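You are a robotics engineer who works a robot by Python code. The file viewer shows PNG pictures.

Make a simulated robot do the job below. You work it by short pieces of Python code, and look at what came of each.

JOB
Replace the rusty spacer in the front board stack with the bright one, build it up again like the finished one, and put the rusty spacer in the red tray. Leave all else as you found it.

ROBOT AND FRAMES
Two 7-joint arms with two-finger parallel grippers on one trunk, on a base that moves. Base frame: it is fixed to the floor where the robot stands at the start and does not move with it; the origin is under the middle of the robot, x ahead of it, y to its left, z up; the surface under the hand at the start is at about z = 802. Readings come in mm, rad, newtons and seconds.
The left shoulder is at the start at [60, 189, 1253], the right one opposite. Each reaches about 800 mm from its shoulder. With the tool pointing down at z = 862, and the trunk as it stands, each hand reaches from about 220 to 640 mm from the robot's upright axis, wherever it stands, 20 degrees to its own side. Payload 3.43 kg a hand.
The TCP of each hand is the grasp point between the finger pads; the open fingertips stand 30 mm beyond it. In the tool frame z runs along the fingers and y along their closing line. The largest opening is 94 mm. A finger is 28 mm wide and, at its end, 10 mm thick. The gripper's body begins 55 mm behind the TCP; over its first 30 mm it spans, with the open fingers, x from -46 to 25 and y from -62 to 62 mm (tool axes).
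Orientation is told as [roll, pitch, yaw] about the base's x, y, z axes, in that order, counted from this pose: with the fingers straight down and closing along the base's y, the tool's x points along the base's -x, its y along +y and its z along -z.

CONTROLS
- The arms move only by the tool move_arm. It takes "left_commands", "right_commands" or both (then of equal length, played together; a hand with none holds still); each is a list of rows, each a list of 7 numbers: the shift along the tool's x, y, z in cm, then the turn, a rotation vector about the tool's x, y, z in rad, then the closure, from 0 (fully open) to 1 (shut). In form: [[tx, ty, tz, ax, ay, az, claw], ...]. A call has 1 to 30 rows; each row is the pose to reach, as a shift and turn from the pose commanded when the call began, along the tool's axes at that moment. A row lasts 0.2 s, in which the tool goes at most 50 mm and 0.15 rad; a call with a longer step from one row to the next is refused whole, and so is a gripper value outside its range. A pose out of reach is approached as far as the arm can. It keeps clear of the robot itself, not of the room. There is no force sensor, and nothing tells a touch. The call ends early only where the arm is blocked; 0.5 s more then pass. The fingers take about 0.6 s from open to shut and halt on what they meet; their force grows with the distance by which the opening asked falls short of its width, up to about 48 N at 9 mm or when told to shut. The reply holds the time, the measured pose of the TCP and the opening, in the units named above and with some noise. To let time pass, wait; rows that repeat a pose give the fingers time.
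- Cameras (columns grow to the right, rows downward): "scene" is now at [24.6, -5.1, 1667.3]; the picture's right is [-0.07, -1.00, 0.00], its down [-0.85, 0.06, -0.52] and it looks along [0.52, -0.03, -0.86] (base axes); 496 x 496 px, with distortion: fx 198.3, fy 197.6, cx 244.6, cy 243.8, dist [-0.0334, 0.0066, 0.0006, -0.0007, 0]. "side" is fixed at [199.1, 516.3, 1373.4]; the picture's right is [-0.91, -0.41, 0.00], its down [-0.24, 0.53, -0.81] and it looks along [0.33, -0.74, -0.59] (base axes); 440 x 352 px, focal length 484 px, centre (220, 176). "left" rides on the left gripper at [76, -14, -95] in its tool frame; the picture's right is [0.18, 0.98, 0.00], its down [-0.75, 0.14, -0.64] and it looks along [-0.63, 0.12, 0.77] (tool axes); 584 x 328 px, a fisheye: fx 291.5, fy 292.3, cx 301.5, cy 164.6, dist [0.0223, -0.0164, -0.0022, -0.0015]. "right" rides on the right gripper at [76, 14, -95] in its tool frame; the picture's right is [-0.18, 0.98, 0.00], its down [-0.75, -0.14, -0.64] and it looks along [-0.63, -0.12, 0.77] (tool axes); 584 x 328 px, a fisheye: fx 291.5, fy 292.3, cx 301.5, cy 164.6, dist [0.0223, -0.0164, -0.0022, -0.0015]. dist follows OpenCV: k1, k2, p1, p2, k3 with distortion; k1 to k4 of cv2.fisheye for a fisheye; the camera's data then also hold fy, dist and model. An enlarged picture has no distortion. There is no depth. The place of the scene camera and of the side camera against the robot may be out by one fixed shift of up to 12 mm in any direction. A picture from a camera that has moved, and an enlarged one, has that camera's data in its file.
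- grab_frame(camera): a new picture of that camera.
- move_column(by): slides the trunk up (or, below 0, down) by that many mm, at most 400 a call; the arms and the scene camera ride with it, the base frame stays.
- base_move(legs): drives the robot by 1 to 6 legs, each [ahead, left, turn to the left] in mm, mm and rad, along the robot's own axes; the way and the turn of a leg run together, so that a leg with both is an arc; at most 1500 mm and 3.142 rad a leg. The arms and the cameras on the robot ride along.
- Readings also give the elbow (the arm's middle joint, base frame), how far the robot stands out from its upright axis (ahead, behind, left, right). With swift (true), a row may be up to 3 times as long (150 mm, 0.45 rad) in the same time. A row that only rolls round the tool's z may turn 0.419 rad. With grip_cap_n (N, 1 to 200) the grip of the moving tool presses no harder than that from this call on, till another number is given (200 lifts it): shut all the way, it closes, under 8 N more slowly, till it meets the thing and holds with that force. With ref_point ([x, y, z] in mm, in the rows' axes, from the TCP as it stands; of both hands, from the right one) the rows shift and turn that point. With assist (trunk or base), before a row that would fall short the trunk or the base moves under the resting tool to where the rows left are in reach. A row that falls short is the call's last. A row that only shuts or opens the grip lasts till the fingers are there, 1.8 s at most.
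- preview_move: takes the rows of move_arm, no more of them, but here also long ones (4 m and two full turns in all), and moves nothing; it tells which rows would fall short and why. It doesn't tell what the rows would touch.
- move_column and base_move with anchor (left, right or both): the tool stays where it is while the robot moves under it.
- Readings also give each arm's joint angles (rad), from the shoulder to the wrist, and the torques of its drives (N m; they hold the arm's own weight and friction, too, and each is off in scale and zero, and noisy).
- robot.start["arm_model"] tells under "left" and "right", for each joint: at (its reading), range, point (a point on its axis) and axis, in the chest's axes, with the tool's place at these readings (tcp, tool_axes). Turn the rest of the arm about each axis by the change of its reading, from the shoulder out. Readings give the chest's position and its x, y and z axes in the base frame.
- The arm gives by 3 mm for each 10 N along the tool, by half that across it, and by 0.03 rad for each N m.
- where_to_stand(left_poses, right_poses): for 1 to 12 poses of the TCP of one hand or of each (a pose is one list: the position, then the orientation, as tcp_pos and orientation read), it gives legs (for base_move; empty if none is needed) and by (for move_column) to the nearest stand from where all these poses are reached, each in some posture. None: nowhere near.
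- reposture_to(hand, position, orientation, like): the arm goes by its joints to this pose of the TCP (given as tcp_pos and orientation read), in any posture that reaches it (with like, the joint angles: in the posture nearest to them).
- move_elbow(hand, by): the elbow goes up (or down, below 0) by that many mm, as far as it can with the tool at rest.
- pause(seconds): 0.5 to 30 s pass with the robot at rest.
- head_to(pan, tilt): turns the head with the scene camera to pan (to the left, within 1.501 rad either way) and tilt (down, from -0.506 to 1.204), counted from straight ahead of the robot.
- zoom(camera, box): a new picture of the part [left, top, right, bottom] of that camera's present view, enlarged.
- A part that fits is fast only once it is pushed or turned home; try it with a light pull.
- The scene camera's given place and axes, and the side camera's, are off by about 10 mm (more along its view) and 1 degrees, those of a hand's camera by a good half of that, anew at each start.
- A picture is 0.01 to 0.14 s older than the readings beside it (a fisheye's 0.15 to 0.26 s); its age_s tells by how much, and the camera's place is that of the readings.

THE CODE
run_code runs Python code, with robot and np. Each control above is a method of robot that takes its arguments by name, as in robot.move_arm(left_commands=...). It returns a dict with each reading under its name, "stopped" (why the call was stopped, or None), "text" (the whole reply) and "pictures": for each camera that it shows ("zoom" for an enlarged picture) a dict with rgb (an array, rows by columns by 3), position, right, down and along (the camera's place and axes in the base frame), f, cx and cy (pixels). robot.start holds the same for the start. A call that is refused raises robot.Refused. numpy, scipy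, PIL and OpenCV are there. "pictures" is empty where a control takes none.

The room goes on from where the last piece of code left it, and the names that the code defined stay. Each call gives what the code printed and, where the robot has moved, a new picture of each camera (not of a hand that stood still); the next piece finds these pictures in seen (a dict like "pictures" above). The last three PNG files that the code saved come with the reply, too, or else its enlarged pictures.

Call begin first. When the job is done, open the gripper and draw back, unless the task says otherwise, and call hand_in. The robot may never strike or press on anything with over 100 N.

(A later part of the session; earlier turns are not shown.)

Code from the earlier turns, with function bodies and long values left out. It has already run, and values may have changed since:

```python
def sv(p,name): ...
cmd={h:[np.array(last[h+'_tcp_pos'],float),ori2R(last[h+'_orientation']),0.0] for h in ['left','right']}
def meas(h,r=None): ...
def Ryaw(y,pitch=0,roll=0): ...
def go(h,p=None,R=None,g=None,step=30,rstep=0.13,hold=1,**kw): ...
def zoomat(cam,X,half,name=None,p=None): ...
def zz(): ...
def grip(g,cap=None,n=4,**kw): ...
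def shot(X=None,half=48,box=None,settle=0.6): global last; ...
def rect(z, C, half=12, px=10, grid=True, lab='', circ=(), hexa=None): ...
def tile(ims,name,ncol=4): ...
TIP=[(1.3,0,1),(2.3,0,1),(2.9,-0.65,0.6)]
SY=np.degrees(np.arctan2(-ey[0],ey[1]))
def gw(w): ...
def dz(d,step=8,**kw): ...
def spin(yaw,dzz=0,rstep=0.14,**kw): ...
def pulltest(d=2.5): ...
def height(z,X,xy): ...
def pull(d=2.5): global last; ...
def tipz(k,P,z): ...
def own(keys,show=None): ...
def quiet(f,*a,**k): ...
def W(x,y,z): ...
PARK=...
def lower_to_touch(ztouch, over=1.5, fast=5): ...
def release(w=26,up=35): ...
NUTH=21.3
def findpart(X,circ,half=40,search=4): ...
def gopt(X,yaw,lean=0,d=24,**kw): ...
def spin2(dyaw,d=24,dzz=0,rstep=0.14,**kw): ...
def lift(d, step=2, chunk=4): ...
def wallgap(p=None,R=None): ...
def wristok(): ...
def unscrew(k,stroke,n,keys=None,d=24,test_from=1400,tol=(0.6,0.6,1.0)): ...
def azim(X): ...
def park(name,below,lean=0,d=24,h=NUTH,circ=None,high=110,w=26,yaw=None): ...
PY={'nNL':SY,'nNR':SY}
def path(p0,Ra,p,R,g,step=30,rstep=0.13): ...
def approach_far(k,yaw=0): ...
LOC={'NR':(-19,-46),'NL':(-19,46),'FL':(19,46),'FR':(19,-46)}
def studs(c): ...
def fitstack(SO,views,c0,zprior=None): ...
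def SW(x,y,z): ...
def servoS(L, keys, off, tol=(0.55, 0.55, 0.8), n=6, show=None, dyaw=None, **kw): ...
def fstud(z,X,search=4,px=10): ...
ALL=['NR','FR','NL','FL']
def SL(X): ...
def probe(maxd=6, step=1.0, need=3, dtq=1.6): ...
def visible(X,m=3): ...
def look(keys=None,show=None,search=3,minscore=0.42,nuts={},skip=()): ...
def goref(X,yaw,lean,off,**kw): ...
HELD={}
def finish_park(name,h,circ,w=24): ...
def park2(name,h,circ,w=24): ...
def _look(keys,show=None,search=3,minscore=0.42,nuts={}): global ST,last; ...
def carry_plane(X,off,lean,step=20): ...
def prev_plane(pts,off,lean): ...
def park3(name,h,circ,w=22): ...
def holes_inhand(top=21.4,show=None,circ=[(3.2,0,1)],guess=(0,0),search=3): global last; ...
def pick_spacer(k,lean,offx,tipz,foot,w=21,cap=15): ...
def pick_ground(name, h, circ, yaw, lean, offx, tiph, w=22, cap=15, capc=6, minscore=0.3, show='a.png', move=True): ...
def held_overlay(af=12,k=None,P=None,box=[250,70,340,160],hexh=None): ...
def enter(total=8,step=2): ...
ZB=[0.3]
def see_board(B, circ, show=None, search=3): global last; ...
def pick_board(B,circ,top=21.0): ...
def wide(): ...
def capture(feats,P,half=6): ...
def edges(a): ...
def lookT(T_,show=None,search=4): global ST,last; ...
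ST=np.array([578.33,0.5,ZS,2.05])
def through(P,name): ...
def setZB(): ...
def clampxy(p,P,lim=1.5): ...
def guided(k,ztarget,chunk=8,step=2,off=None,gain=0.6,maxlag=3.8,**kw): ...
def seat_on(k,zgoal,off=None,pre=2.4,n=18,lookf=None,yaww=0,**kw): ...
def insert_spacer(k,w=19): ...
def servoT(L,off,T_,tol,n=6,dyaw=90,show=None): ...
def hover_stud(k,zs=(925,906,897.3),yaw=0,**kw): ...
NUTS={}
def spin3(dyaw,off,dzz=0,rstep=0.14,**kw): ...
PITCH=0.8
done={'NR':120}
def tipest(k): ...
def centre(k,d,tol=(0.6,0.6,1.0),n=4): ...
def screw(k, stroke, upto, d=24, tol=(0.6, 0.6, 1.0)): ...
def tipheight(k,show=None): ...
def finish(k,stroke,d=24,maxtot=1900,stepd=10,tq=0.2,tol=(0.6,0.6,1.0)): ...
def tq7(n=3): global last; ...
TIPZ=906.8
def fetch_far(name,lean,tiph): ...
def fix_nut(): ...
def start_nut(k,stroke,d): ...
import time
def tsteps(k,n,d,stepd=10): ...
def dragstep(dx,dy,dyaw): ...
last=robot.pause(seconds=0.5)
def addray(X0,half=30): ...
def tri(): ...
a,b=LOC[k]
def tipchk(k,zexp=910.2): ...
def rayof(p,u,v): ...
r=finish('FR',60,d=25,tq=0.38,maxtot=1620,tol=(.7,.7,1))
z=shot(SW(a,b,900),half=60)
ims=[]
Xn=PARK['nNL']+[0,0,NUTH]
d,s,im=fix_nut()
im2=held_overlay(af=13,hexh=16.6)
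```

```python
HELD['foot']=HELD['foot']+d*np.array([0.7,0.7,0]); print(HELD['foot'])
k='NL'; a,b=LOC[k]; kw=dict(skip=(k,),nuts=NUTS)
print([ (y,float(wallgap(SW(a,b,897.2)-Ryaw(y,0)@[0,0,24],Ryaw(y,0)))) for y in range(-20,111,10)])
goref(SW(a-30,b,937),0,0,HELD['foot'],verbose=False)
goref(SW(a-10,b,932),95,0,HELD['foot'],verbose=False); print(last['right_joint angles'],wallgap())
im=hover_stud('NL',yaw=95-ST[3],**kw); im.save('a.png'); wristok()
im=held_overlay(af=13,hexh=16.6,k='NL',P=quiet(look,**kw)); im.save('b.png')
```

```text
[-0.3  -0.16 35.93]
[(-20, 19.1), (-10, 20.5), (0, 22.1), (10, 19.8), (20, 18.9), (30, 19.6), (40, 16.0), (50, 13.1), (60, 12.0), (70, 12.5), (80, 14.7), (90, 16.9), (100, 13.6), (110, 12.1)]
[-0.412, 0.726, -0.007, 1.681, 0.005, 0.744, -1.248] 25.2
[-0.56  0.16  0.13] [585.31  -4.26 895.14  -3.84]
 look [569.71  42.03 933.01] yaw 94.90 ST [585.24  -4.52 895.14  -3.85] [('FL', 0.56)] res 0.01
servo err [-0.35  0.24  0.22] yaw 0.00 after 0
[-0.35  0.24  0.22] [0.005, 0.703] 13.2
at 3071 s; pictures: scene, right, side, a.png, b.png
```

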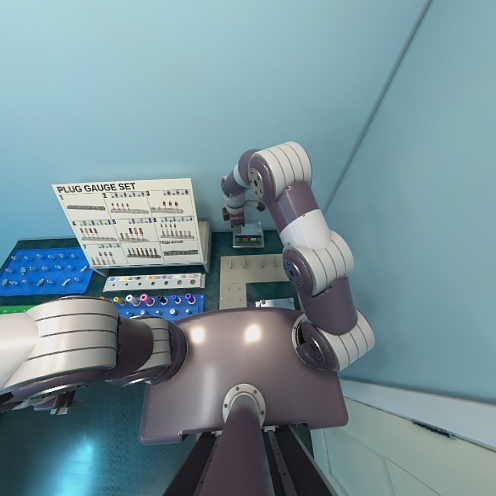

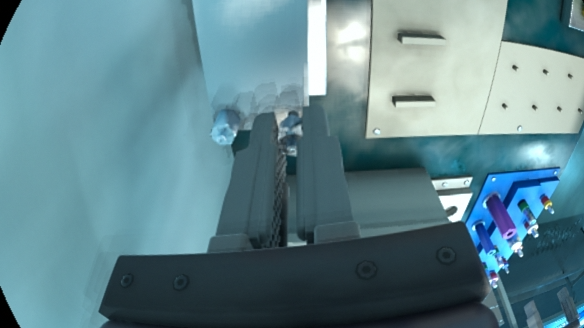

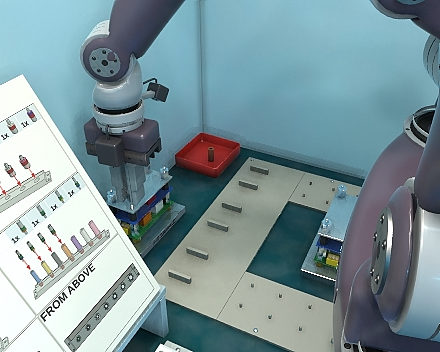

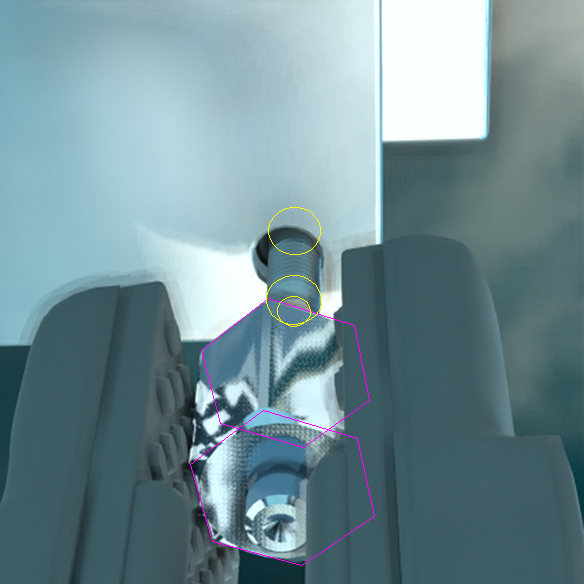

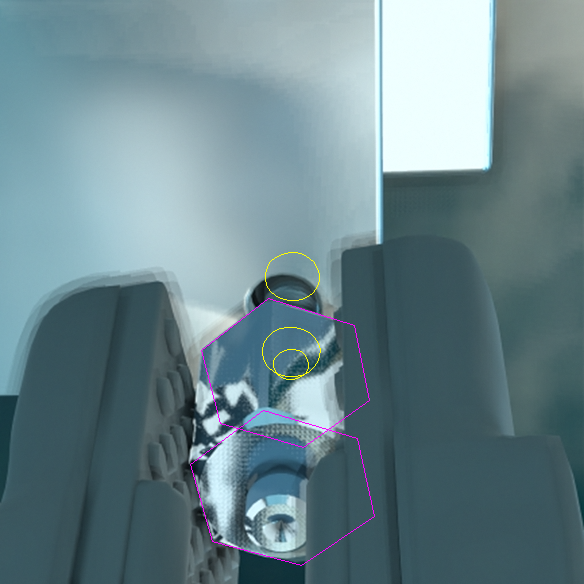

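```python
ok=seat_on(k,890.5,n=9,**kw); print(ok)
if ok: probe(7)
P,Y=tipchk(k); print(cmd['right'][0],last['right_tcp_pos'],last['right_joint torques'])
z=shot(SW(a,b,900),half=60); sv(z,'a.png')
```

```text
seat_on FAILED [((0.4, -0.1, 897.0), -1.9), ((-0.6, -1.6, 895.9), -1.4), ((-0.9, -1.3, 893.6), -2.1), ((-0.9, -1.4, 892.6), -1.5), ((-1.2, -1.7, 893.0), 0.5), ((-1.2, -1.8, 892.8), 1.9), ((-1.3, -1.8, 892.7), 2.3), 'wiggle', ((-1.5, -2.5, 893.1), 2.7), 'wiggle', ((-1.5, -2.8, 893.3), 2.7), 'wiggle']
False
 look [568.24  39.46 929.67] yaw 94.94 ST [585.91  -4.35 895.14  -3.86] [('FL', 0.59)] res 0.01
model foot [-20.52  42.94 893.74] tip [-20.05  46.07 910.8 ] 0.5661891353838098
[570.13  41.5  926.37] [568.4, 39.2, 929.5] [-0.73, -13.02, -6.06, -2.93, -0.26, -0.22, -0.01]
at 3090 s; pictures: scene, right, side, a.png
```

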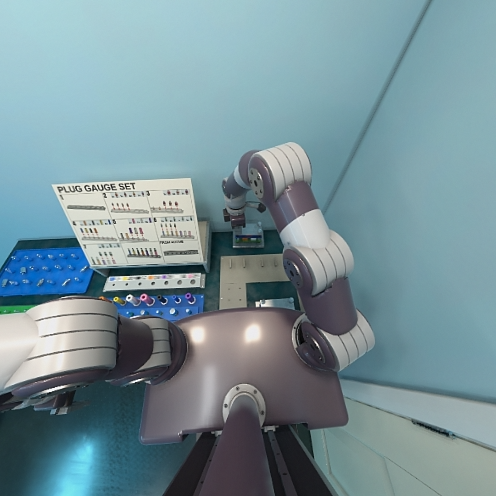

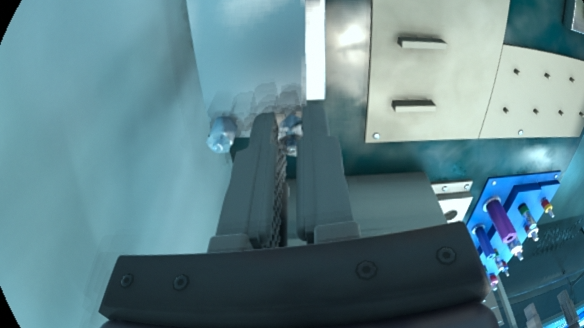

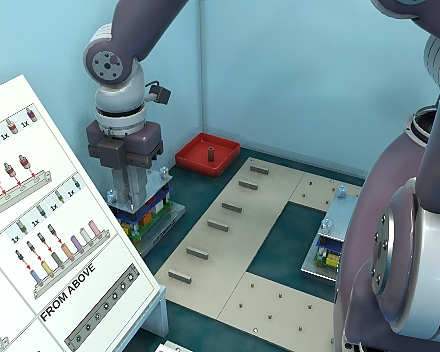

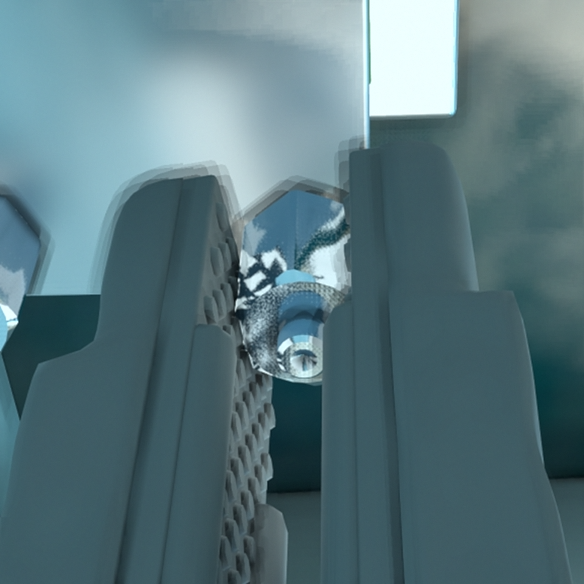

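```python
d1,s,im=fix_nut(); im1=held_overlay(af=13,hexh=16.6,k='NL',P=P)
p=cmd['right'][0].copy(); p[:2]=(p[:2]+np.array(last['right_tcp_pos'][:2]))/2; go('right',p,verbose=False,step=1.5)
for i in range(5):
    dz(2,step=1,verbose=False,hold=2); P=quiet(look,**kw); print(cmd['right'][0],last['right_tcp_pos'],SL(P[0]+P[1]@HELD['foot']),ST)
d2,s,im=fix_nut(); im2=held_overlay(af=13,hexh=16.6,k='NL',P=P)
tile([im1,im2],'a.png')
```

```text
tip offset in hand [-0.3  -1.15  0.  ] 0.55
[569.32  40.35 928.37] [566.4, 38.7, 928.1] [-20.65  42.54 892.64] [585.43  -4.26 895.14  -3.85]
[569.32  40.35 930.37] [567.0, 38.9, 928.2] [-20.97  43.28 892.84] [585.45  -4.7  895.14  -3.85]
[569.32  40.35 932.37] [566.8, 38.2, 931.8] [-21.18  42.75 895.53] [585.4   -4.63 895.14  -3.85]
[569.32  40.35 934.37] [567.5, 36.8, 931.9] [-20.53  41.81 896.55] [585.63  -4.65 895.14  -3.85]
[569.32  40.35 936.37] [568.2, 37.5, 934.7] [-20.62  41.74 898.69] [585.69  -4.46 895.14  -3.85]
tip offset in hand [-0.21 -1.21 -0.  ] 0.53
at 3100 s; pictures: scene, right, side, a.png
```

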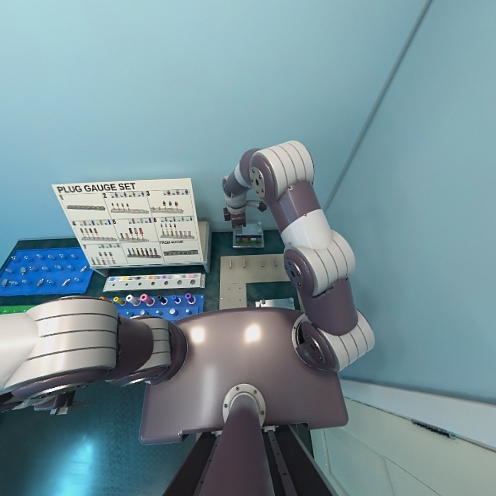

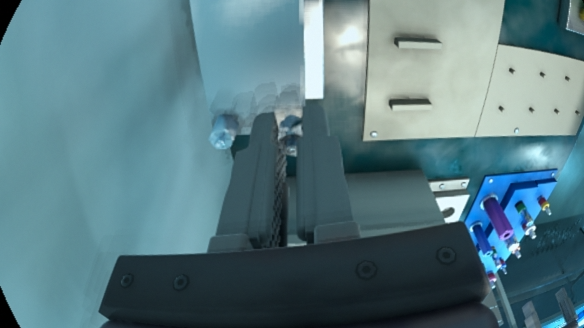

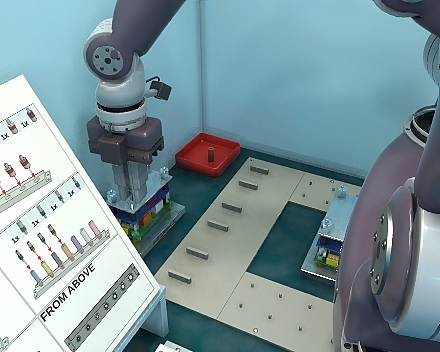

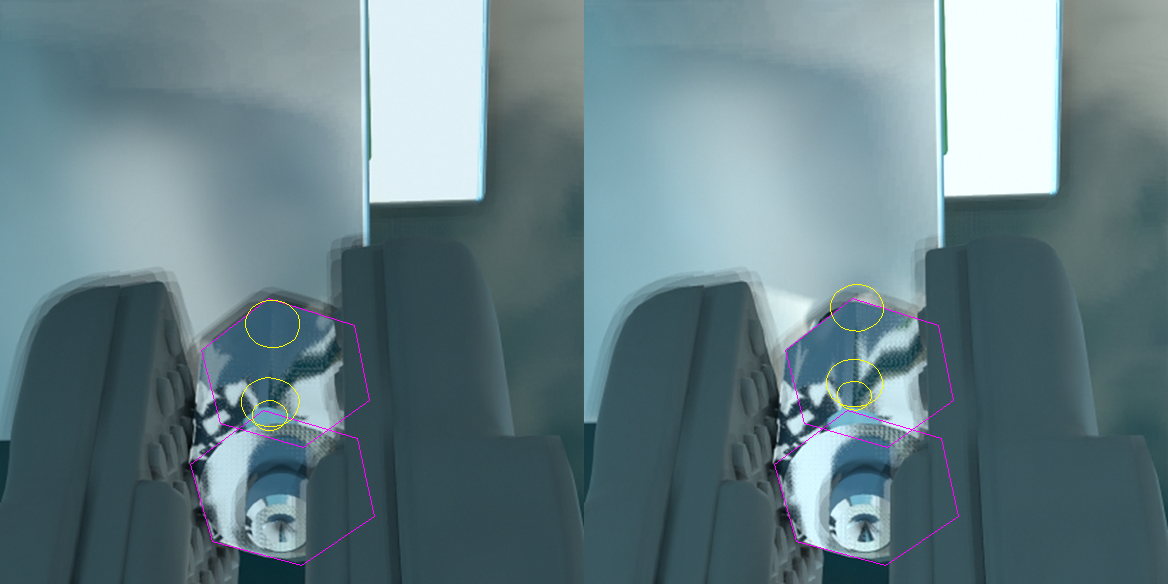

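```python
dz(8,step=4,verbose=False)
im=hover_stud('NL',zs=(912,906,897.3),yaw=38-ST[3],**kw); im.save('a.png'); wristok()
P=look(**kw); print(SL(P[0]+P[1]@HELD['foot']),cmd['right'][0],last['right_tcp_pos'],ZB)
im=held_overlay(af=13,hexh=16.6,k='NL',P=P); im.save('b.png'); d2,s,im=fix_nut()
```

```text
[0.18 0.03 0.22] [585.08  -4.01 895.14  -3.71]
 look [568.83  44.17 934.38] yaw 38.21 ST [585.07  -3.99 895.14  -3.66] [('NR', 0.56), ('FR', 0.52)] res 0.01
 look [569.45  42.48 932.56] yaw 38.21 ST [584.57  -4.04 895.14  -3.81] [('NR', 0.53), ('FR', 0.49)] res 0.07
 look [567.62  42.73 933.69] yaw 38.18 ST [584.63  -4.29 895.14  -3.73] [('NR', 0.55), ('FR', 0.52)] res 0.02
 look [567.64  42.64 933.75] yaw 38.18 ST [584.69  -4.42 895.14  -3.72] [('NR', 0.54), ('FR', 0.52)] res 0.02
 look [569.9   42.93 932.89] yaw 38.15 ST [584.94  -4.26 895.14  -3.7 ] [('NR', 0.54), ('FR', 0.51)] res 0.04
 look [568.28  43.23 933.57] yaw 38.15 ST [585.01  -4.23 895.14  -3.63] [('NR', 0.55), ('FR', 0.52)] res 0.01
servo err [ 0.57 -0.26 -0.34] yaw 0.00 after 5
[ 0.57 -0.26 -0.34] [-0.002, 0.71] 15.8
 look [568.32  43.25 933.58] yaw 38.15 ST [585.03  -4.22 895.14  -3.63] [('NR', 0.54), ('FR', 0.53)] res 0.01
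[-19.57  46.23 897.65] [570.51  45.66 934.21] [568.7, 43.5, 932.8] [0.5]
tip offset in hand [-0.18 -0.06 -0.  ] 0.53
at 3116 s; pictures: scene, right, side, a.png, b.png
```

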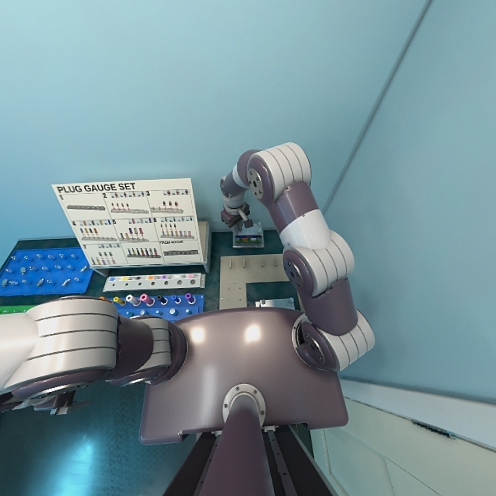

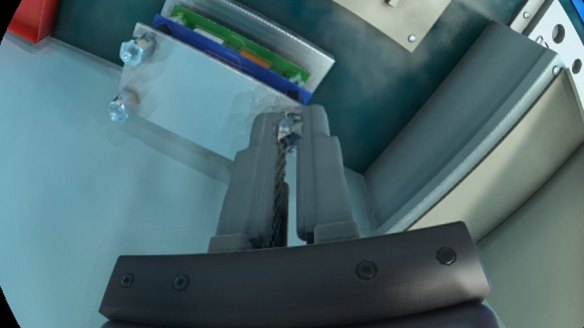

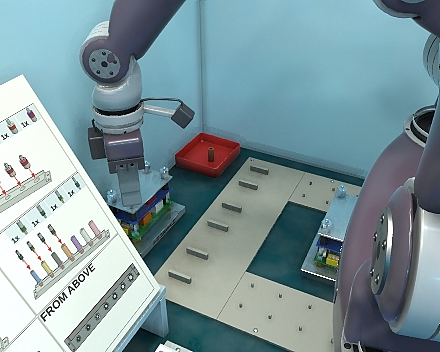

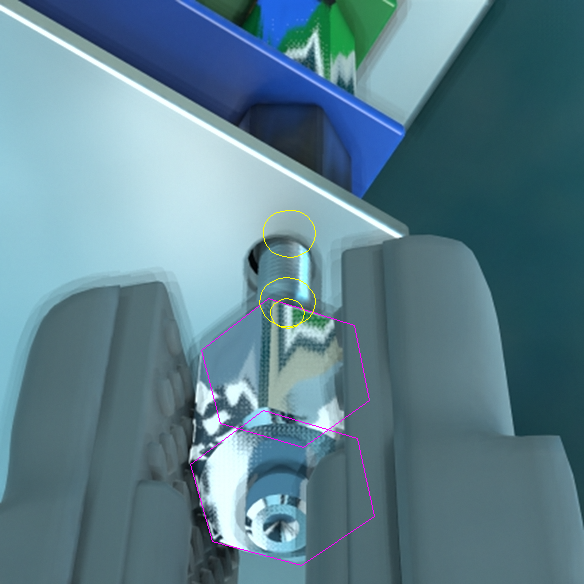

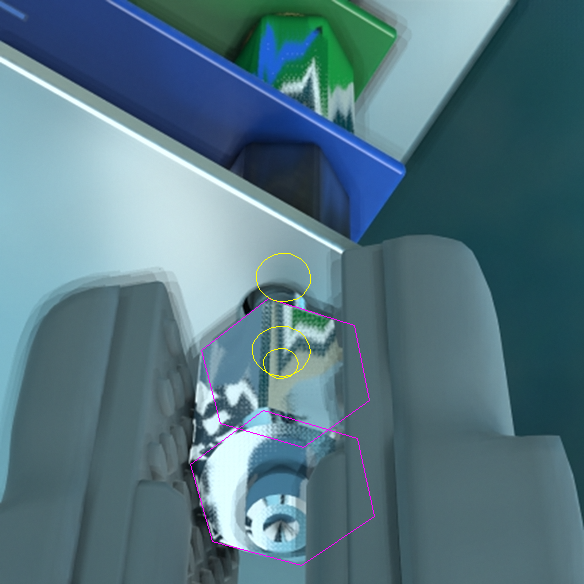

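```python
off2=HELD['foot']+[0.5,0.2,0]
P,e=servoS((a,b,896.9),None,off2,tol=(0.5,0.5,1.0),n=4,**kw)
BIAS=np.clip(cmd['right'][0][:2]-P[0][:2],-2.5,2.5); print(BIAS)
_clamp0=clampxy
def clampxy(p,P,lim=1.5):
    p=p.copy(); c=P[0][:2]+BIAS*0.8; p[:2]=c+np.clip(p[:2]-c,-lim,lim); return p
ok=seat_on(k,890.5,off=off2,n=9,**kw); print(ok)
clampxy=_clamp0
if ok: probe(7)
P,Y=tipchk(k); print(cmd['right'][0],last['right_tcp_pos'],last['right_joint torques'])
z=shot(SW(a,b,900),half=60); sv(z,'a.png')
```

```text
look [568.32  43.25 933.58] yaw 38.15 ST [585.05  -4.21 895.14  -3.63] [('NR', 0.54), ('FR', 0.53)] res 0.01
 look [569.83  44.06 932.65] yaw 38.15 ST [585.25  -4.08 895.14  -3.69] [('NR', 0.55), ('FR', 0.52)] res 0.03
 look [570.05  42.65 932.81] yaw 38.14 ST [584.93  -4.38 895.14  -3.69] [('NR', 0.56), ('FR', 0.51)] res 0.03
 look [569.9   42.52 932.77] yaw 38.14 ST [584.84  -4.56 895.14  -3.75] [('NR', 0.55), ('FR', 0.51)] res 0.03
 look [569.47  42.44 933.06] yaw 38.14 ST [584.76  -4.58 895.14  -3.71] [('NR', 0.54), ('FR', 0.52)] res 0.03
servo err [-0.3   0.36 -0.23] yaw 0.00 after 4
[0.86 2.5 ]
 seat_on [((0.4, -0.3, 897.1), -1.1), ((-0.8, 0.7, 895.4), -1.2), ((-1.4, 0.2, 893.1), -1.9), ((-0.7, 0.0, 892.5), -1.0), ((-0.5, 0.0, 892.3), 0.5), ((-0.4, 0.1, 892.3), 2.1), ((-0.3, 0.1, 892.3), 2.4), 'wiggle', ((1.2, -0.0, 887.8), -2.1)]
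True
 probe True [(925.3, 923.0, -16.3), (924.3, 923.3, -15.93), (923.3, 922.9, -15.47), (922.3, 922.9, -14.82), (921.3, 922.9, -13.65)]
 look [570.59  43.19 922.69] yaw 38.17 ST [585.11  -4.23 895.14  -3.48] [('NR', 0.55), ('FR', 0.54)] res 0.02
model foot [-17.21  46.37 886.76] tip [-18.71  45.48 910.54] 0.48589881554007563
[571.75  44.95 921.33] [569.9, 42.9, 922.9] [-0.94, -13.57, -6.61, -3.22, -0.31, -0.41, 0.01]
at 3139 s; pictures: scene, right, side, a.png
```

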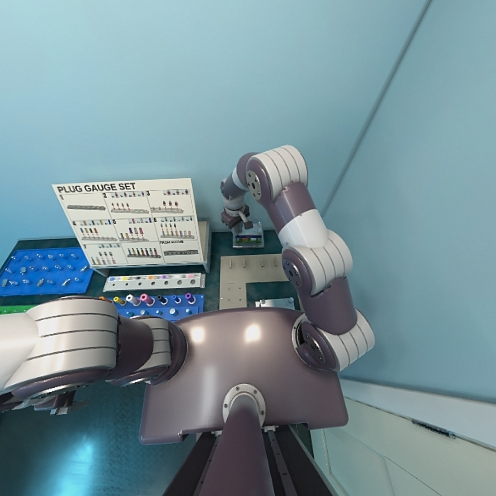

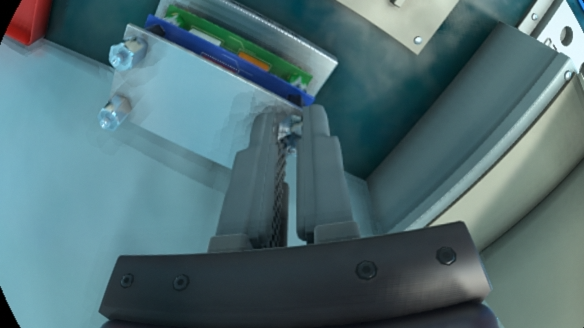

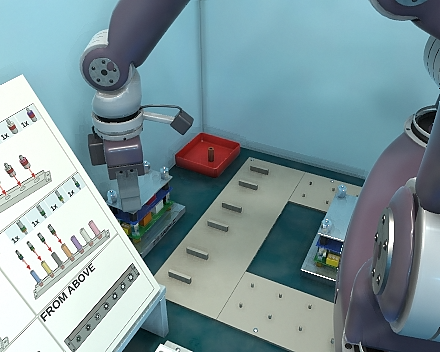

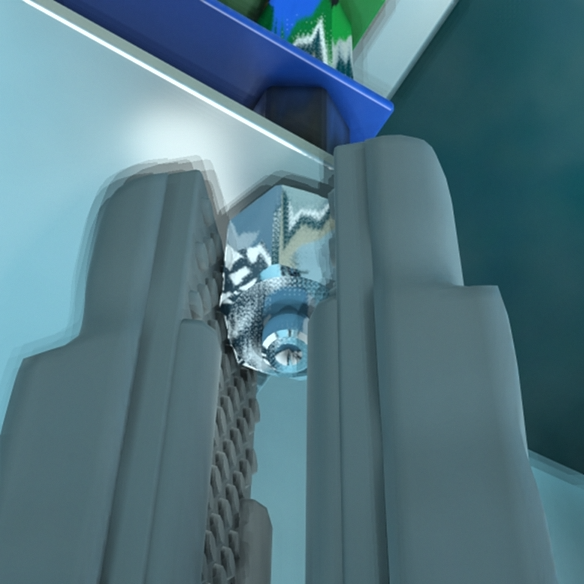

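```python
off=np.array([1.1,0.0,25.0])
spin3(-60,off,-PITCH*60/360); done[k]=60; print(last['right_tcp_pos'],last['right_gripper_width'],last['right_joint torques'],last['right_joint angles'],wallgap())
dz(2.0,step=1,verbose=False); free=pull(3.0); dz(-2.0,step=1.5,verbose=False)
P,Y=tipchk(k)
z=shot(SW(a,b,900),half=60); sv(z,'a.png')
```

```text
[569.7, 41.7, 922.8] 12.2 [-0.49, -13.26, -5.61, -2.5, -0.28, 0.13, 0.06] [-0.401, 0.812, 0.073, 1.571, 0.009, 0.688, 0.773] 16.6
  pull 922.8 923.1 [-3.86 -2.99 -2.41] free? False
 look [569.25  41.67 922.11] yaw -21.75 ST [584.63  -4.38 895.14  -3.49] [('NR', 0.56)] res 0.01
model foot [-18.08  44.87 886.18] tip [-19.54  45.11 905.85] 0.4833860563443101
at 3146 s; pictures: scene, right, side, a.png
```

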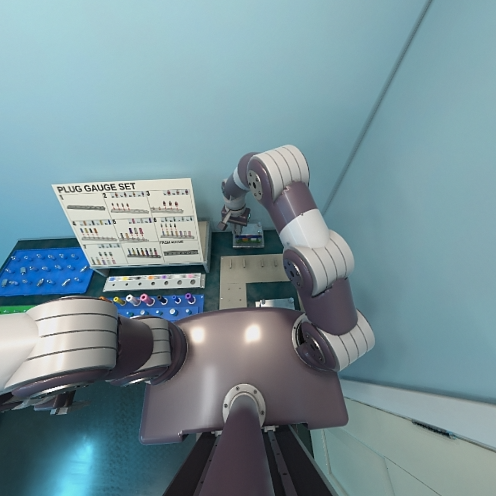

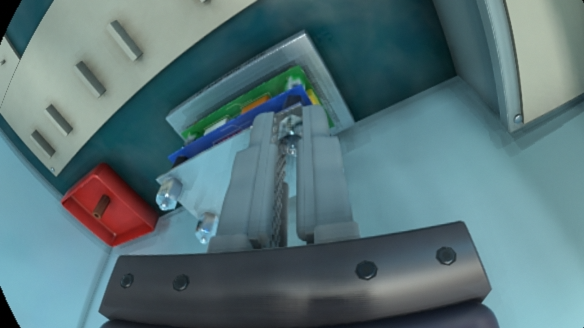

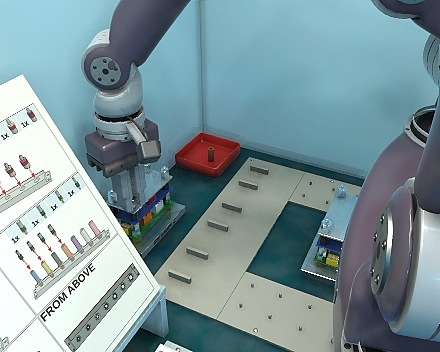

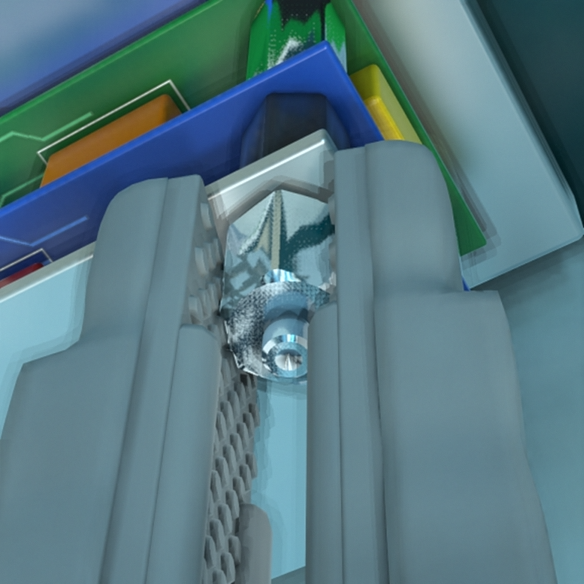

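```python
HELD['foot']=np.array([1.1,0,33.8])
grip(gw(24),n=3,verbose=False); spin3(120,off); wristok(); print(last['right_orientation'],wallgap())
NUTS['NL']=tipest('NL'); P=look(nuts=NUTS); tipheight('NL'); print(tipest('NL'))
t=time.time()
r=screw('NL',120,420,d=24,tol=(.7,.7,1)); print(r,done,time.time()-t)
z=shot(SW(a,b,900),half=80); sv(z,'a.png')
```

```text
[0.009, 0.003, 1.709] 13.0
 look [568.35  43.67 922.74] yaw 97.79 ST [584.6   -4.23 895.14  -3.46] [('NL', 0.69), ('FL', 0.61)] res 0.01
 look [568.35  43.7  922.84] yaw 97.72 ST [584.64  -4.13 895.14  -3.46] [('FL', 0.6)] res 0.00
NL tip z 910.01 side [-0.05  0.  ] 0.69
910.0
180 [-0.34 -0.58  0.41] 12.6 12.6 tq7 0.02 ST [584.4   -4.19  -3.45] [0.007, 0.696] 17.6
300 [-0.41 -0.16  0.43] 12.4 12.4 tq7 0.01 ST [584.11  -4.29  -3.45] [0.0, 0.7] 18.5
420 [0.25 0.57 0.99] 12.4 12.4 tq7 0.06 ST [584.54  -4.88  -3.45] [0.005, 0.709] 18.5
False {'NR': 1560, 'FL': 1560, 'FR': 1620, 'NL': 420} 51.52168345451355
at 3187 s; pictures: scene, right, side, a.png
```

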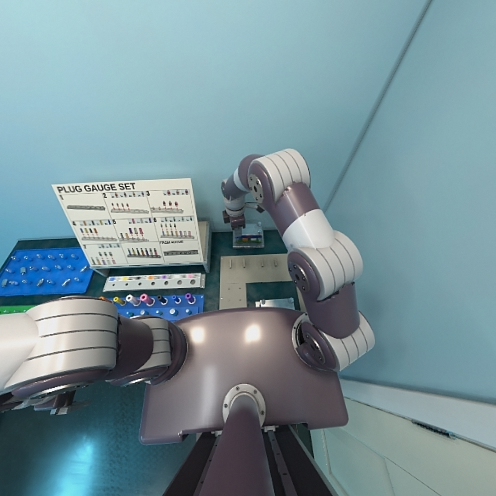

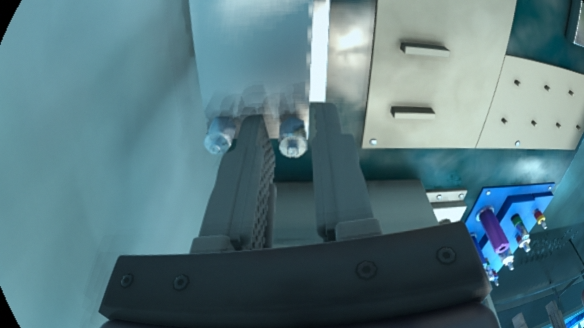

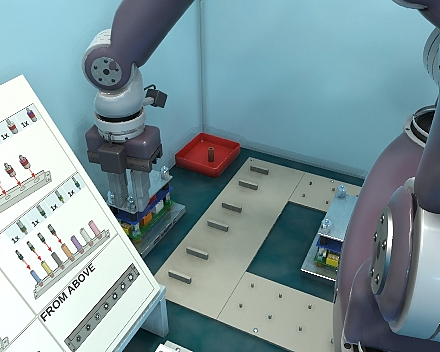

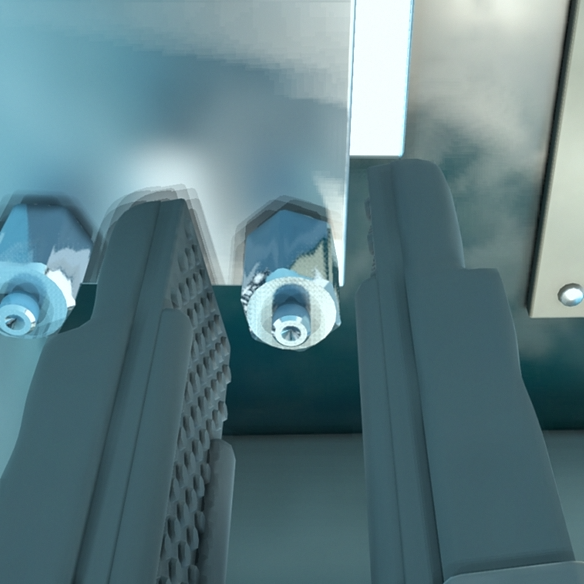

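```python
t=time.time()
r=screw('NL',120,1260,d=24,tol=(.7,.7,1)); print(r,done,time.time()-t)
tipheight('NL'); print(tipest('NL'))
z=shot(SW(a,b,900),half=80); sv(z,'a.png')
```

```text
540 [ 0.65  0.63 -0.43] 12.3 12.3 tq7 0.05 ST [584.33  -4.91  -3.26] [0.01, 0.712] 17.4
660 [ 0.44  0.09 -0.65] 12.4 12.4 tq7 -0.02 ST [584.64  -4.22  -3.49] [0.009, 0.717] 18.0
780 [ 0.45  0.17 -0.18] 12.4 12.4 tq7 0.05 ST [584.72  -4.15  -3.43] [0.007, 0.719] 17.0
900 [-0.69  0.09  0.55] 12.5 12.5 tq7 0.01 ST [584.48  -4.4   -3.42] [0.002, 0.712] 17.0
1020 [-0.64  0.35  0.5 ] 12.5 12.5 tq7 0.03 ST [584.58  -4.16  -3.49] [0.009, 0.719] 17.0
1140 [ 0.1  -1.2  -0.31] 12.1 12.1 tq7 -0.04 ST [584.35  -4.01  -3.37] [0.003, 0.714] 17.4
1260 [ 0.02  0.63 -0.05] 12.4 12.4 tq7 0.02 ST [584.5   -3.73  -3.38] [0.007, 0.721] 18.1
False {'NR': 1560, 'FL': 1560, 'FR': 1620, 'NL': 1260} 130.2027289867401
 look [568.06  42.32 921.62] yaw 97.94 ST [584.72  -3.91 895.14  -3.38] [('FL', 0.58)] res 0.01
NL tip z 907.37 side [-0.2   0.02] 0.69
907.3333333333333
at 3274 s; pictures: scene, side, a.png
```

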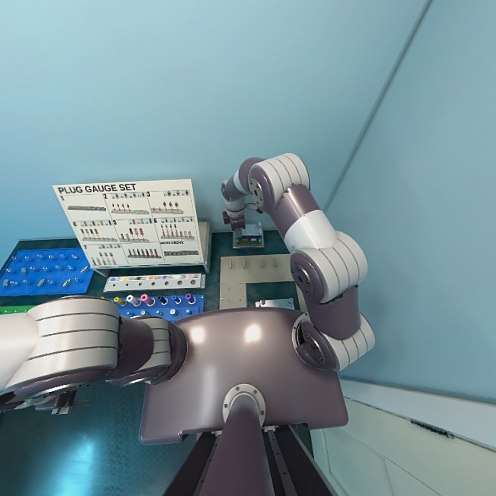

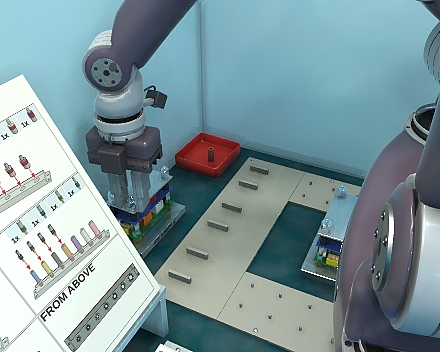

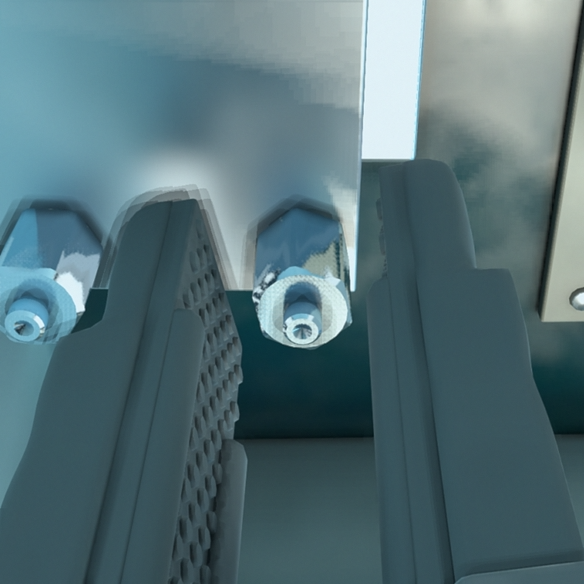

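```python
r=finish('NL',120,d=24,tq=0.36,maxtot=1620,tol=(.7,.7,1)); print(r,done,ST,wallgap())
z=shot(SW(a,b,900),half=60); sv(z,'a.png')
```

```text
[ 0.22 -0.36  0.13] 12.5 [(1270, 12.5, 0.03, 0.0), (1280, 12.5, 0.05, 0.3), (1290, 12.5, 0.06, 0.0), (1300, 12.5, -0.04, 0.0), (1310, 12.5, 0.05, 0.1), (1320, 12.5, -0.02, 0.0), (1330, 12.5, -0.01, -0.0), (1340, 12.5, 0.01, -0.1), (1350, 12.5, 0.04, -0.2), (1360, 12.5, 0.05, 0.2), (1370, 12.5, 0.03, 0.1), (1380, 12.5, 0.03, -0.1)]
[-0.11  0.68 -0.38] 12.3 [(1390, 12.3, 0.03, 0.2), (1400, 12.3, 0.03, 0.0), (1410, 12.3, 0.07, 0.3), (1420, 12.3, 0.03, -0.1), (1430, 12.3, 0.07, 0.1), (1440, 12.3, 0.13, 0.0), (1450, 12.3, 0.14, 0.0), (1460, 12.3, 0.12, 0.4), (1470, 12.3, 0.15, 0.3), (1480, 12.3, 0.17, 0.3), (1490, 12.3, 0.17, 0.2), (1500, 12.3, 0.18, 0.3)]
[ 0.43 -0.48 -0.38] 12.3 [(1510, 12.3, 0.17, 0.2), (1520, 12.3, 0.22, 0.3), (1530, 12.3, 0.19, 0.6), (1540, 12.3, 0.23, 0.6), (1550, 12.3, 0.16, 0.4), (1560, 12.3, 0.29, 0.5), (1570, 12.4, 0.26, 0.4), (1580, 12.4, 0.28, 0.3), (1590, 12.4, 0.31, 0.5), (1600, 12.4, 0.33, 0.5), (1610, 12.5, 0.34, 0.7), (1620, 13.3, 0.31, 0.6)]
resistance at 1620
120 {'NR': 1560, 'FL': 1560, 'FR': 1620, 'NL': 1620} [585.51  -4.27 895.14  -3.94] 16.9
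at 3325 s; pictures: scene, right, side, a.png
```

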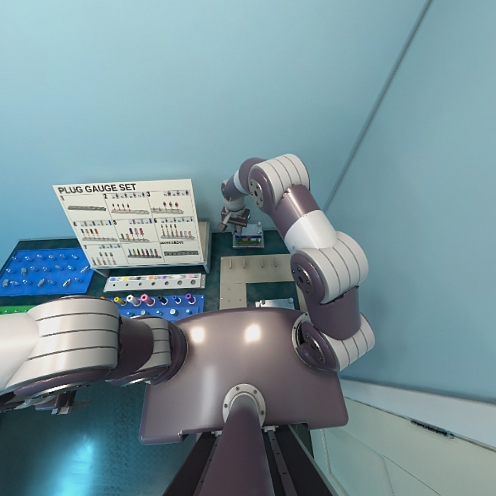

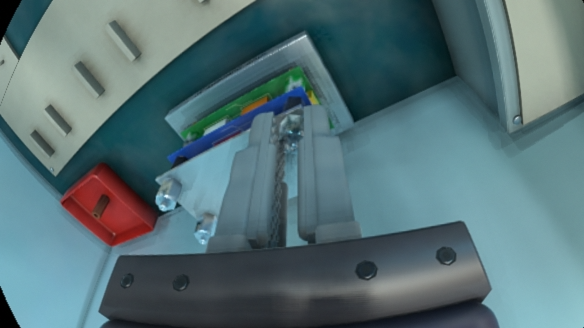

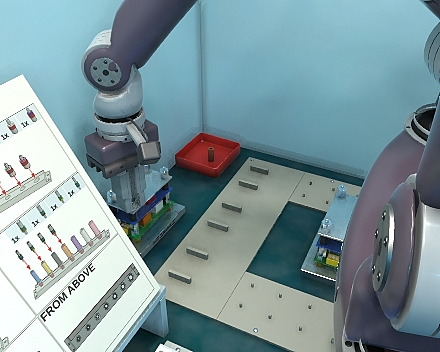

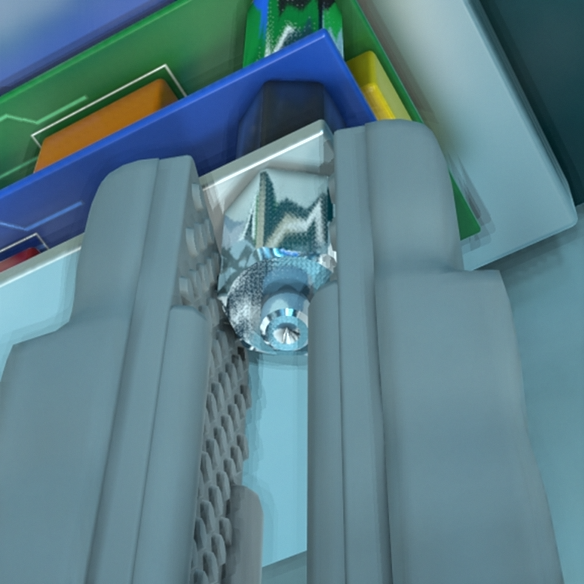

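```python
grip(gw(24),n=3,verbose=False); spin2(60,24); NUTS['NL']=TIPZ; tipheight('NL')
dz(35,step=10,verbose=False)
yn=6.5+(ST[3]-2.0)
gopt(SW(-19,-46,932),yn,0,24,verbose=False); gopt(SW(-19,-46,918),yn,0,24,verbose=False)
P=look(nuts=NUTS); z=shot(SW(-19,-46,900),half=36); z['pose']=P
im=rect(z,SW(-19,-46,TIPZ-NUTH+16.6),half=12,px=20,hexa=(13,yn)); im.save('b.png'); print(yn,last['right_joint angles'])
print([ (y,float(wallgap(SW(-19,-46,897.2)-Ryaw(y,0)@[0,0,24],Ryaw(y,0)))) for y in range(-60,71,10)])
```

```text
look [569.95  42.57 921.98] yaw 38.04 ST [584.98  -4.69 895.14  -3.9 ] [('NR', 0.56), ('FR', 0.53)] res 0.03
NL tip z 906.9 side [ 0.18 -0.37] 0.58
 look [560.86 -52.15 942.51] yaw 0.65 ST [584.91  -4.35 895.14  -3.96] [('NR', 0.66), ('FR', 0.56), ('NL', 0.57), ('FL', 0.45)] res 0.04
0.604598438956808 [-0.206, 0.49, 0.476, 1.496, 0.003, 0.682, 0.188]
[(-60, 15.7), (-50, 17.6), (-40, 21.1), (-30, 22.7), (-20, 22.6), (-10, 24.0), (0, 25.6), (10, 23.3), (20, 22.5), (30, 23.2), (40, 19.6), (50, 16.7), (60, 15.5), (70, 16.0)]
at 3335 s; pictures: scene, right, side, b.png
```

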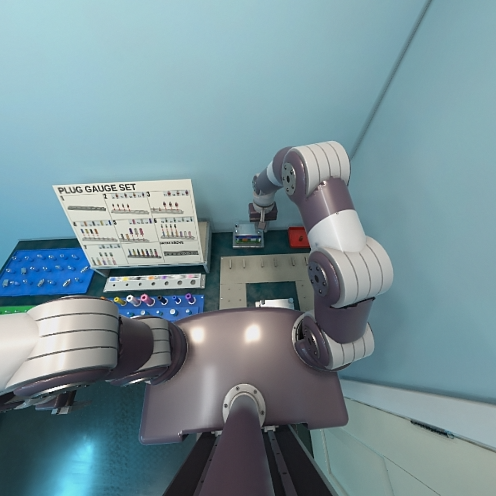

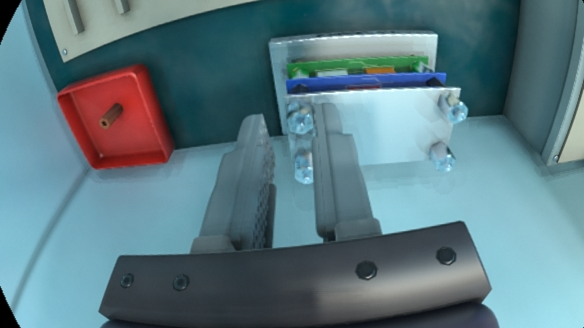

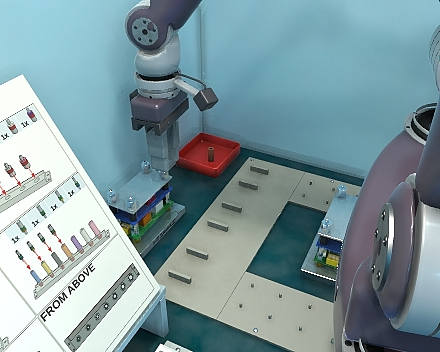

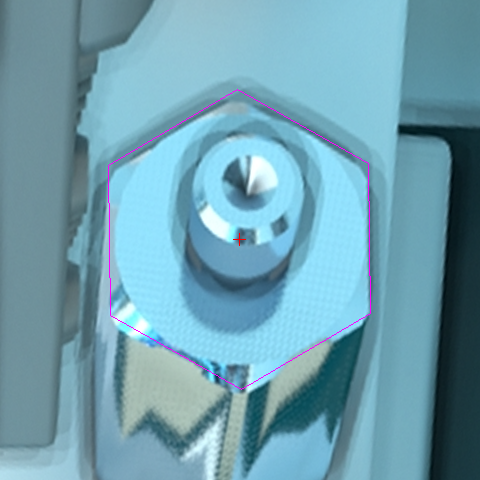

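```python
k='NR'; a,b=LOC[k]
gopt(SW(a,b,897.7),yn,0,24,step=5,verbose=False)
P,e=centre(k,24,(.7,.7,1)); print(e,ST)
grip(1.0,cap=30,n=6,verbose=False); w0=last['right_gripper_width']; log=[]; turned=0
for i in range(8):
    spin2(-5,24,-PITCH*5/360); turned+=5; w=last['right_gripper_width']; t7=last['right_joint torques'][6]; log.append((turned,w,t7))
    if w>w0+0.25 or (len(log)>1 and (t7+log[-2][2])/2>0.29): break
print(w0,log); done[k]+=turned
grip(gw(24),n=3,verbose=False); NUTS[k]=TIPZ; dz(35,step=10,verbose=False)
grip(gw(60),n=3,verbose=False)
gopt([548,-5,950],0,0,30,verbose=False)
P=look(nuts=NUTS)
for kk in ALL: tipheight(kk)
z=shot(SW(0,0,880),half=130); sv(z,'a.png')
```

```text
[-0.42 -0.44 -0.24] [584.97  -4.27 895.14  -3.95]
12.4 [(5, 12.5, 0.23), (10, 12.5, 0.18), (15, 12.5, 0.22), (20, 12.5, 0.27), (25, 12.5, 0.26), (30, 12.6, 0.37)]
 look [545.17  -7.38 978.98] yaw -0.06 ST [584.86  -4.52 895.14  -3.95] [('FR', 0.55)] res 0.01
 look [545.13  -7.51 978.93] yaw -0.06 ST [584.81  -4.65 895.14  -3.95] [('FR', 0.56)] res 0.00
NR tip z 906.78 side [-0.01 -0.01] 0.56
Traceback (most recent call last):
  File "code169", line 13, in <module>
    for kk in ALL: tipheight(kk)
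                   ~~~~~~~~~^^^^
  File "code119", line 22, in tipheight
    P=look(skip=(k,),nuts=others); X0=SW(*LOC[k],NUTS.get(k,TIPZ)); z=shot(X0,36,settle=0); z['pose']=P; X,s=findc(z,X0,TIP); Y=height(z,X,X0)
  File "code79", line 12, in look
    return _look(ks,show,search,minscore,nuts)
  File "code82", line 13, in _look
    assert obs,'nothing seen'
           ^^^
AssertionError: nothing seen
at 3350 s; pictures: scene, right, side, 5579_zoom.png, 5581_zoom.png, 5582_zoom.png
```

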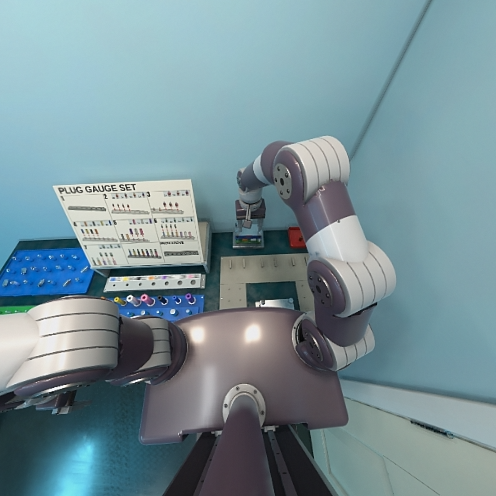

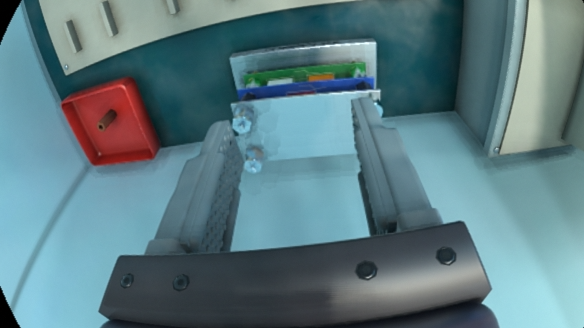

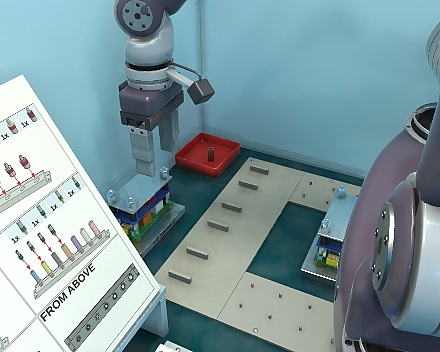

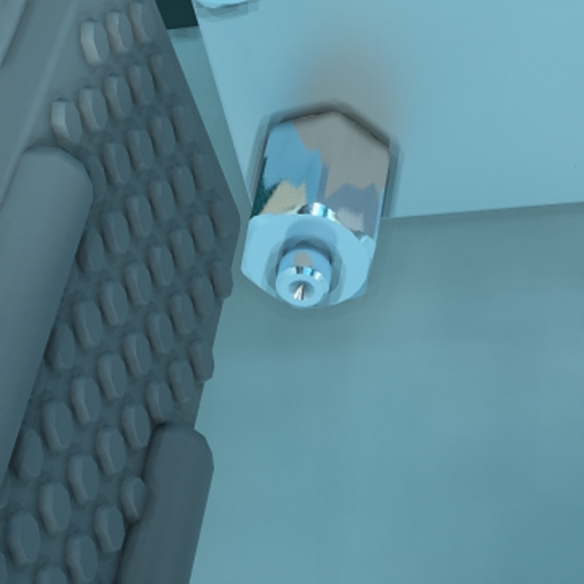

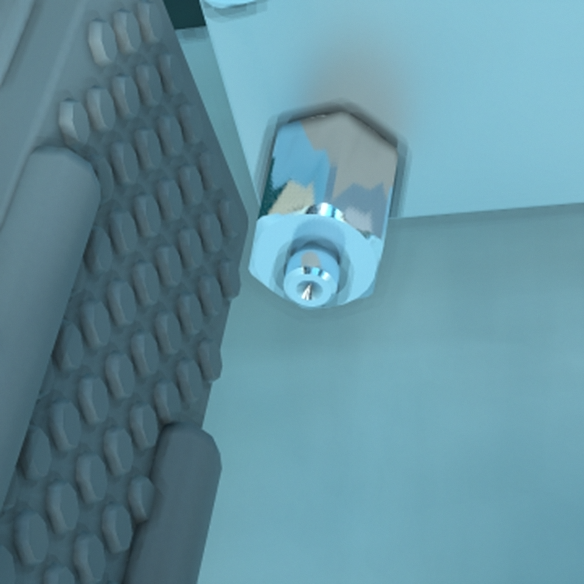

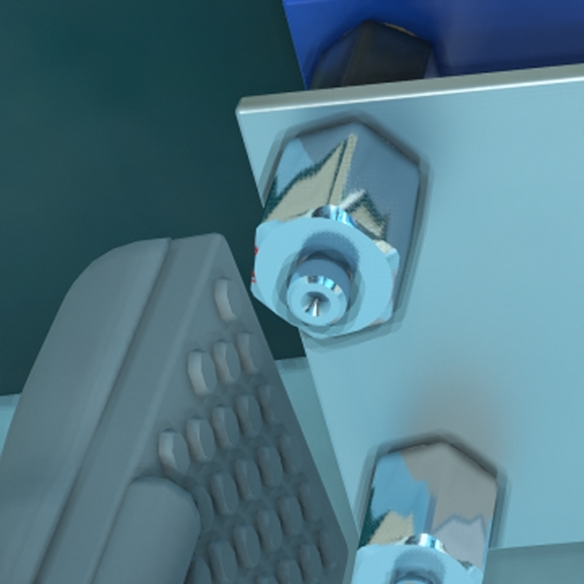

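```python
grip(0.0,n=4,verbose=False)
gopt([500,-5,950],0,0,30,verbose=False)
gopt([470,-5,885],0,0,30,verbose=False); print(last['right_joint angles'])
grip(gw(94),n=2,verbose=False)
z=shot(SW(0,0,855),half=75); sv(z,'a.png')
z2=zoomat('side',SW(0,0,850),56,'b.png')
```

```text
[-0.391, 0.333, 0.611, 1.773, -0.007, 0.426, 0.398]
at 3356 s; pictures: scene, right, side, a.png, b.png
```

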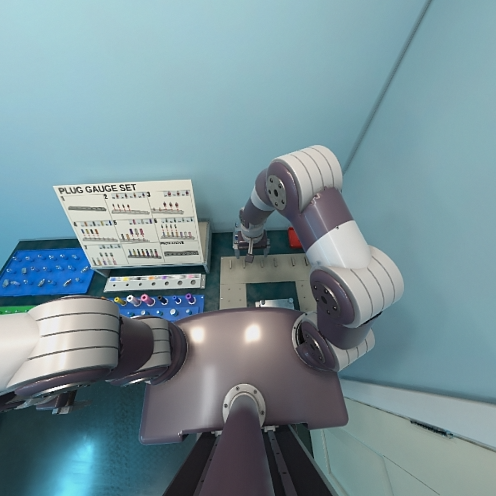

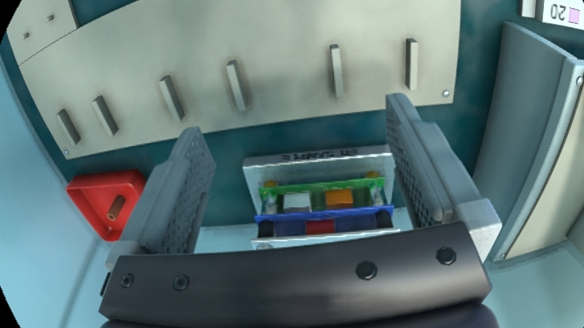

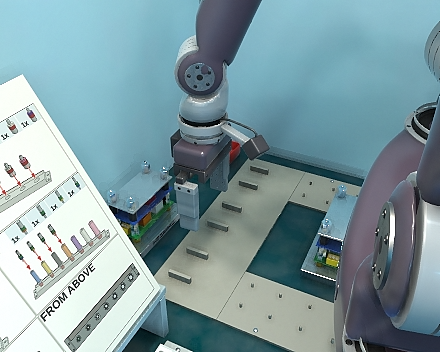

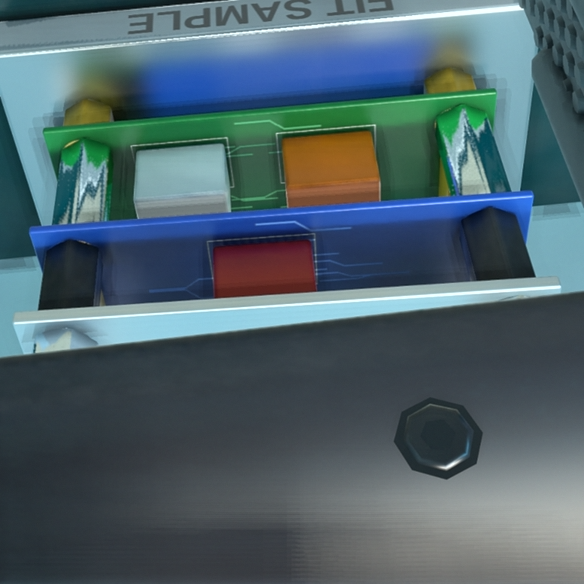

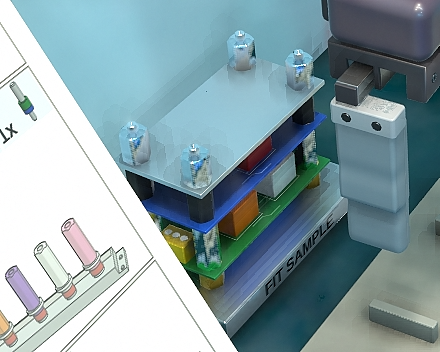

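```python
gopt([460,-5,985],0,0,30,verbose=False)
last=robot.move_column(by=110); print(last['stopped'],last['right_tcp_pos'],last['left_tcp_pos'],last['chest position'])
last=robot.base_move(legs=[[-91,-40,0]]); print(last['stopped'],last['robot x, y, heading'],last['right_tcp_pos'],last['left_tcp_pos'],last['right_elbow'])
for h in ('left','right'):
    p,R=meas(h); cmd[h]=(p,R,0.0)
z1=zoomat('side',[258,-72,850],56,'a.png'); z2=zoomat('side',SW(0,0,850),56,'b.png')
```

```text
None [457.9, -7.0, 1124.2] [100.5, 480.4, 1027.5] [88.8, 52.1, 1244.3]
None [-1.3, 13.4, 0.001] [366.8, -45.8, 1124.0] [7.8, 440.2, 1028.6] [185.6, -124.8, 1517.1]
at 3362 s; pictures: scene, right, left, side, a.png, b.png
```

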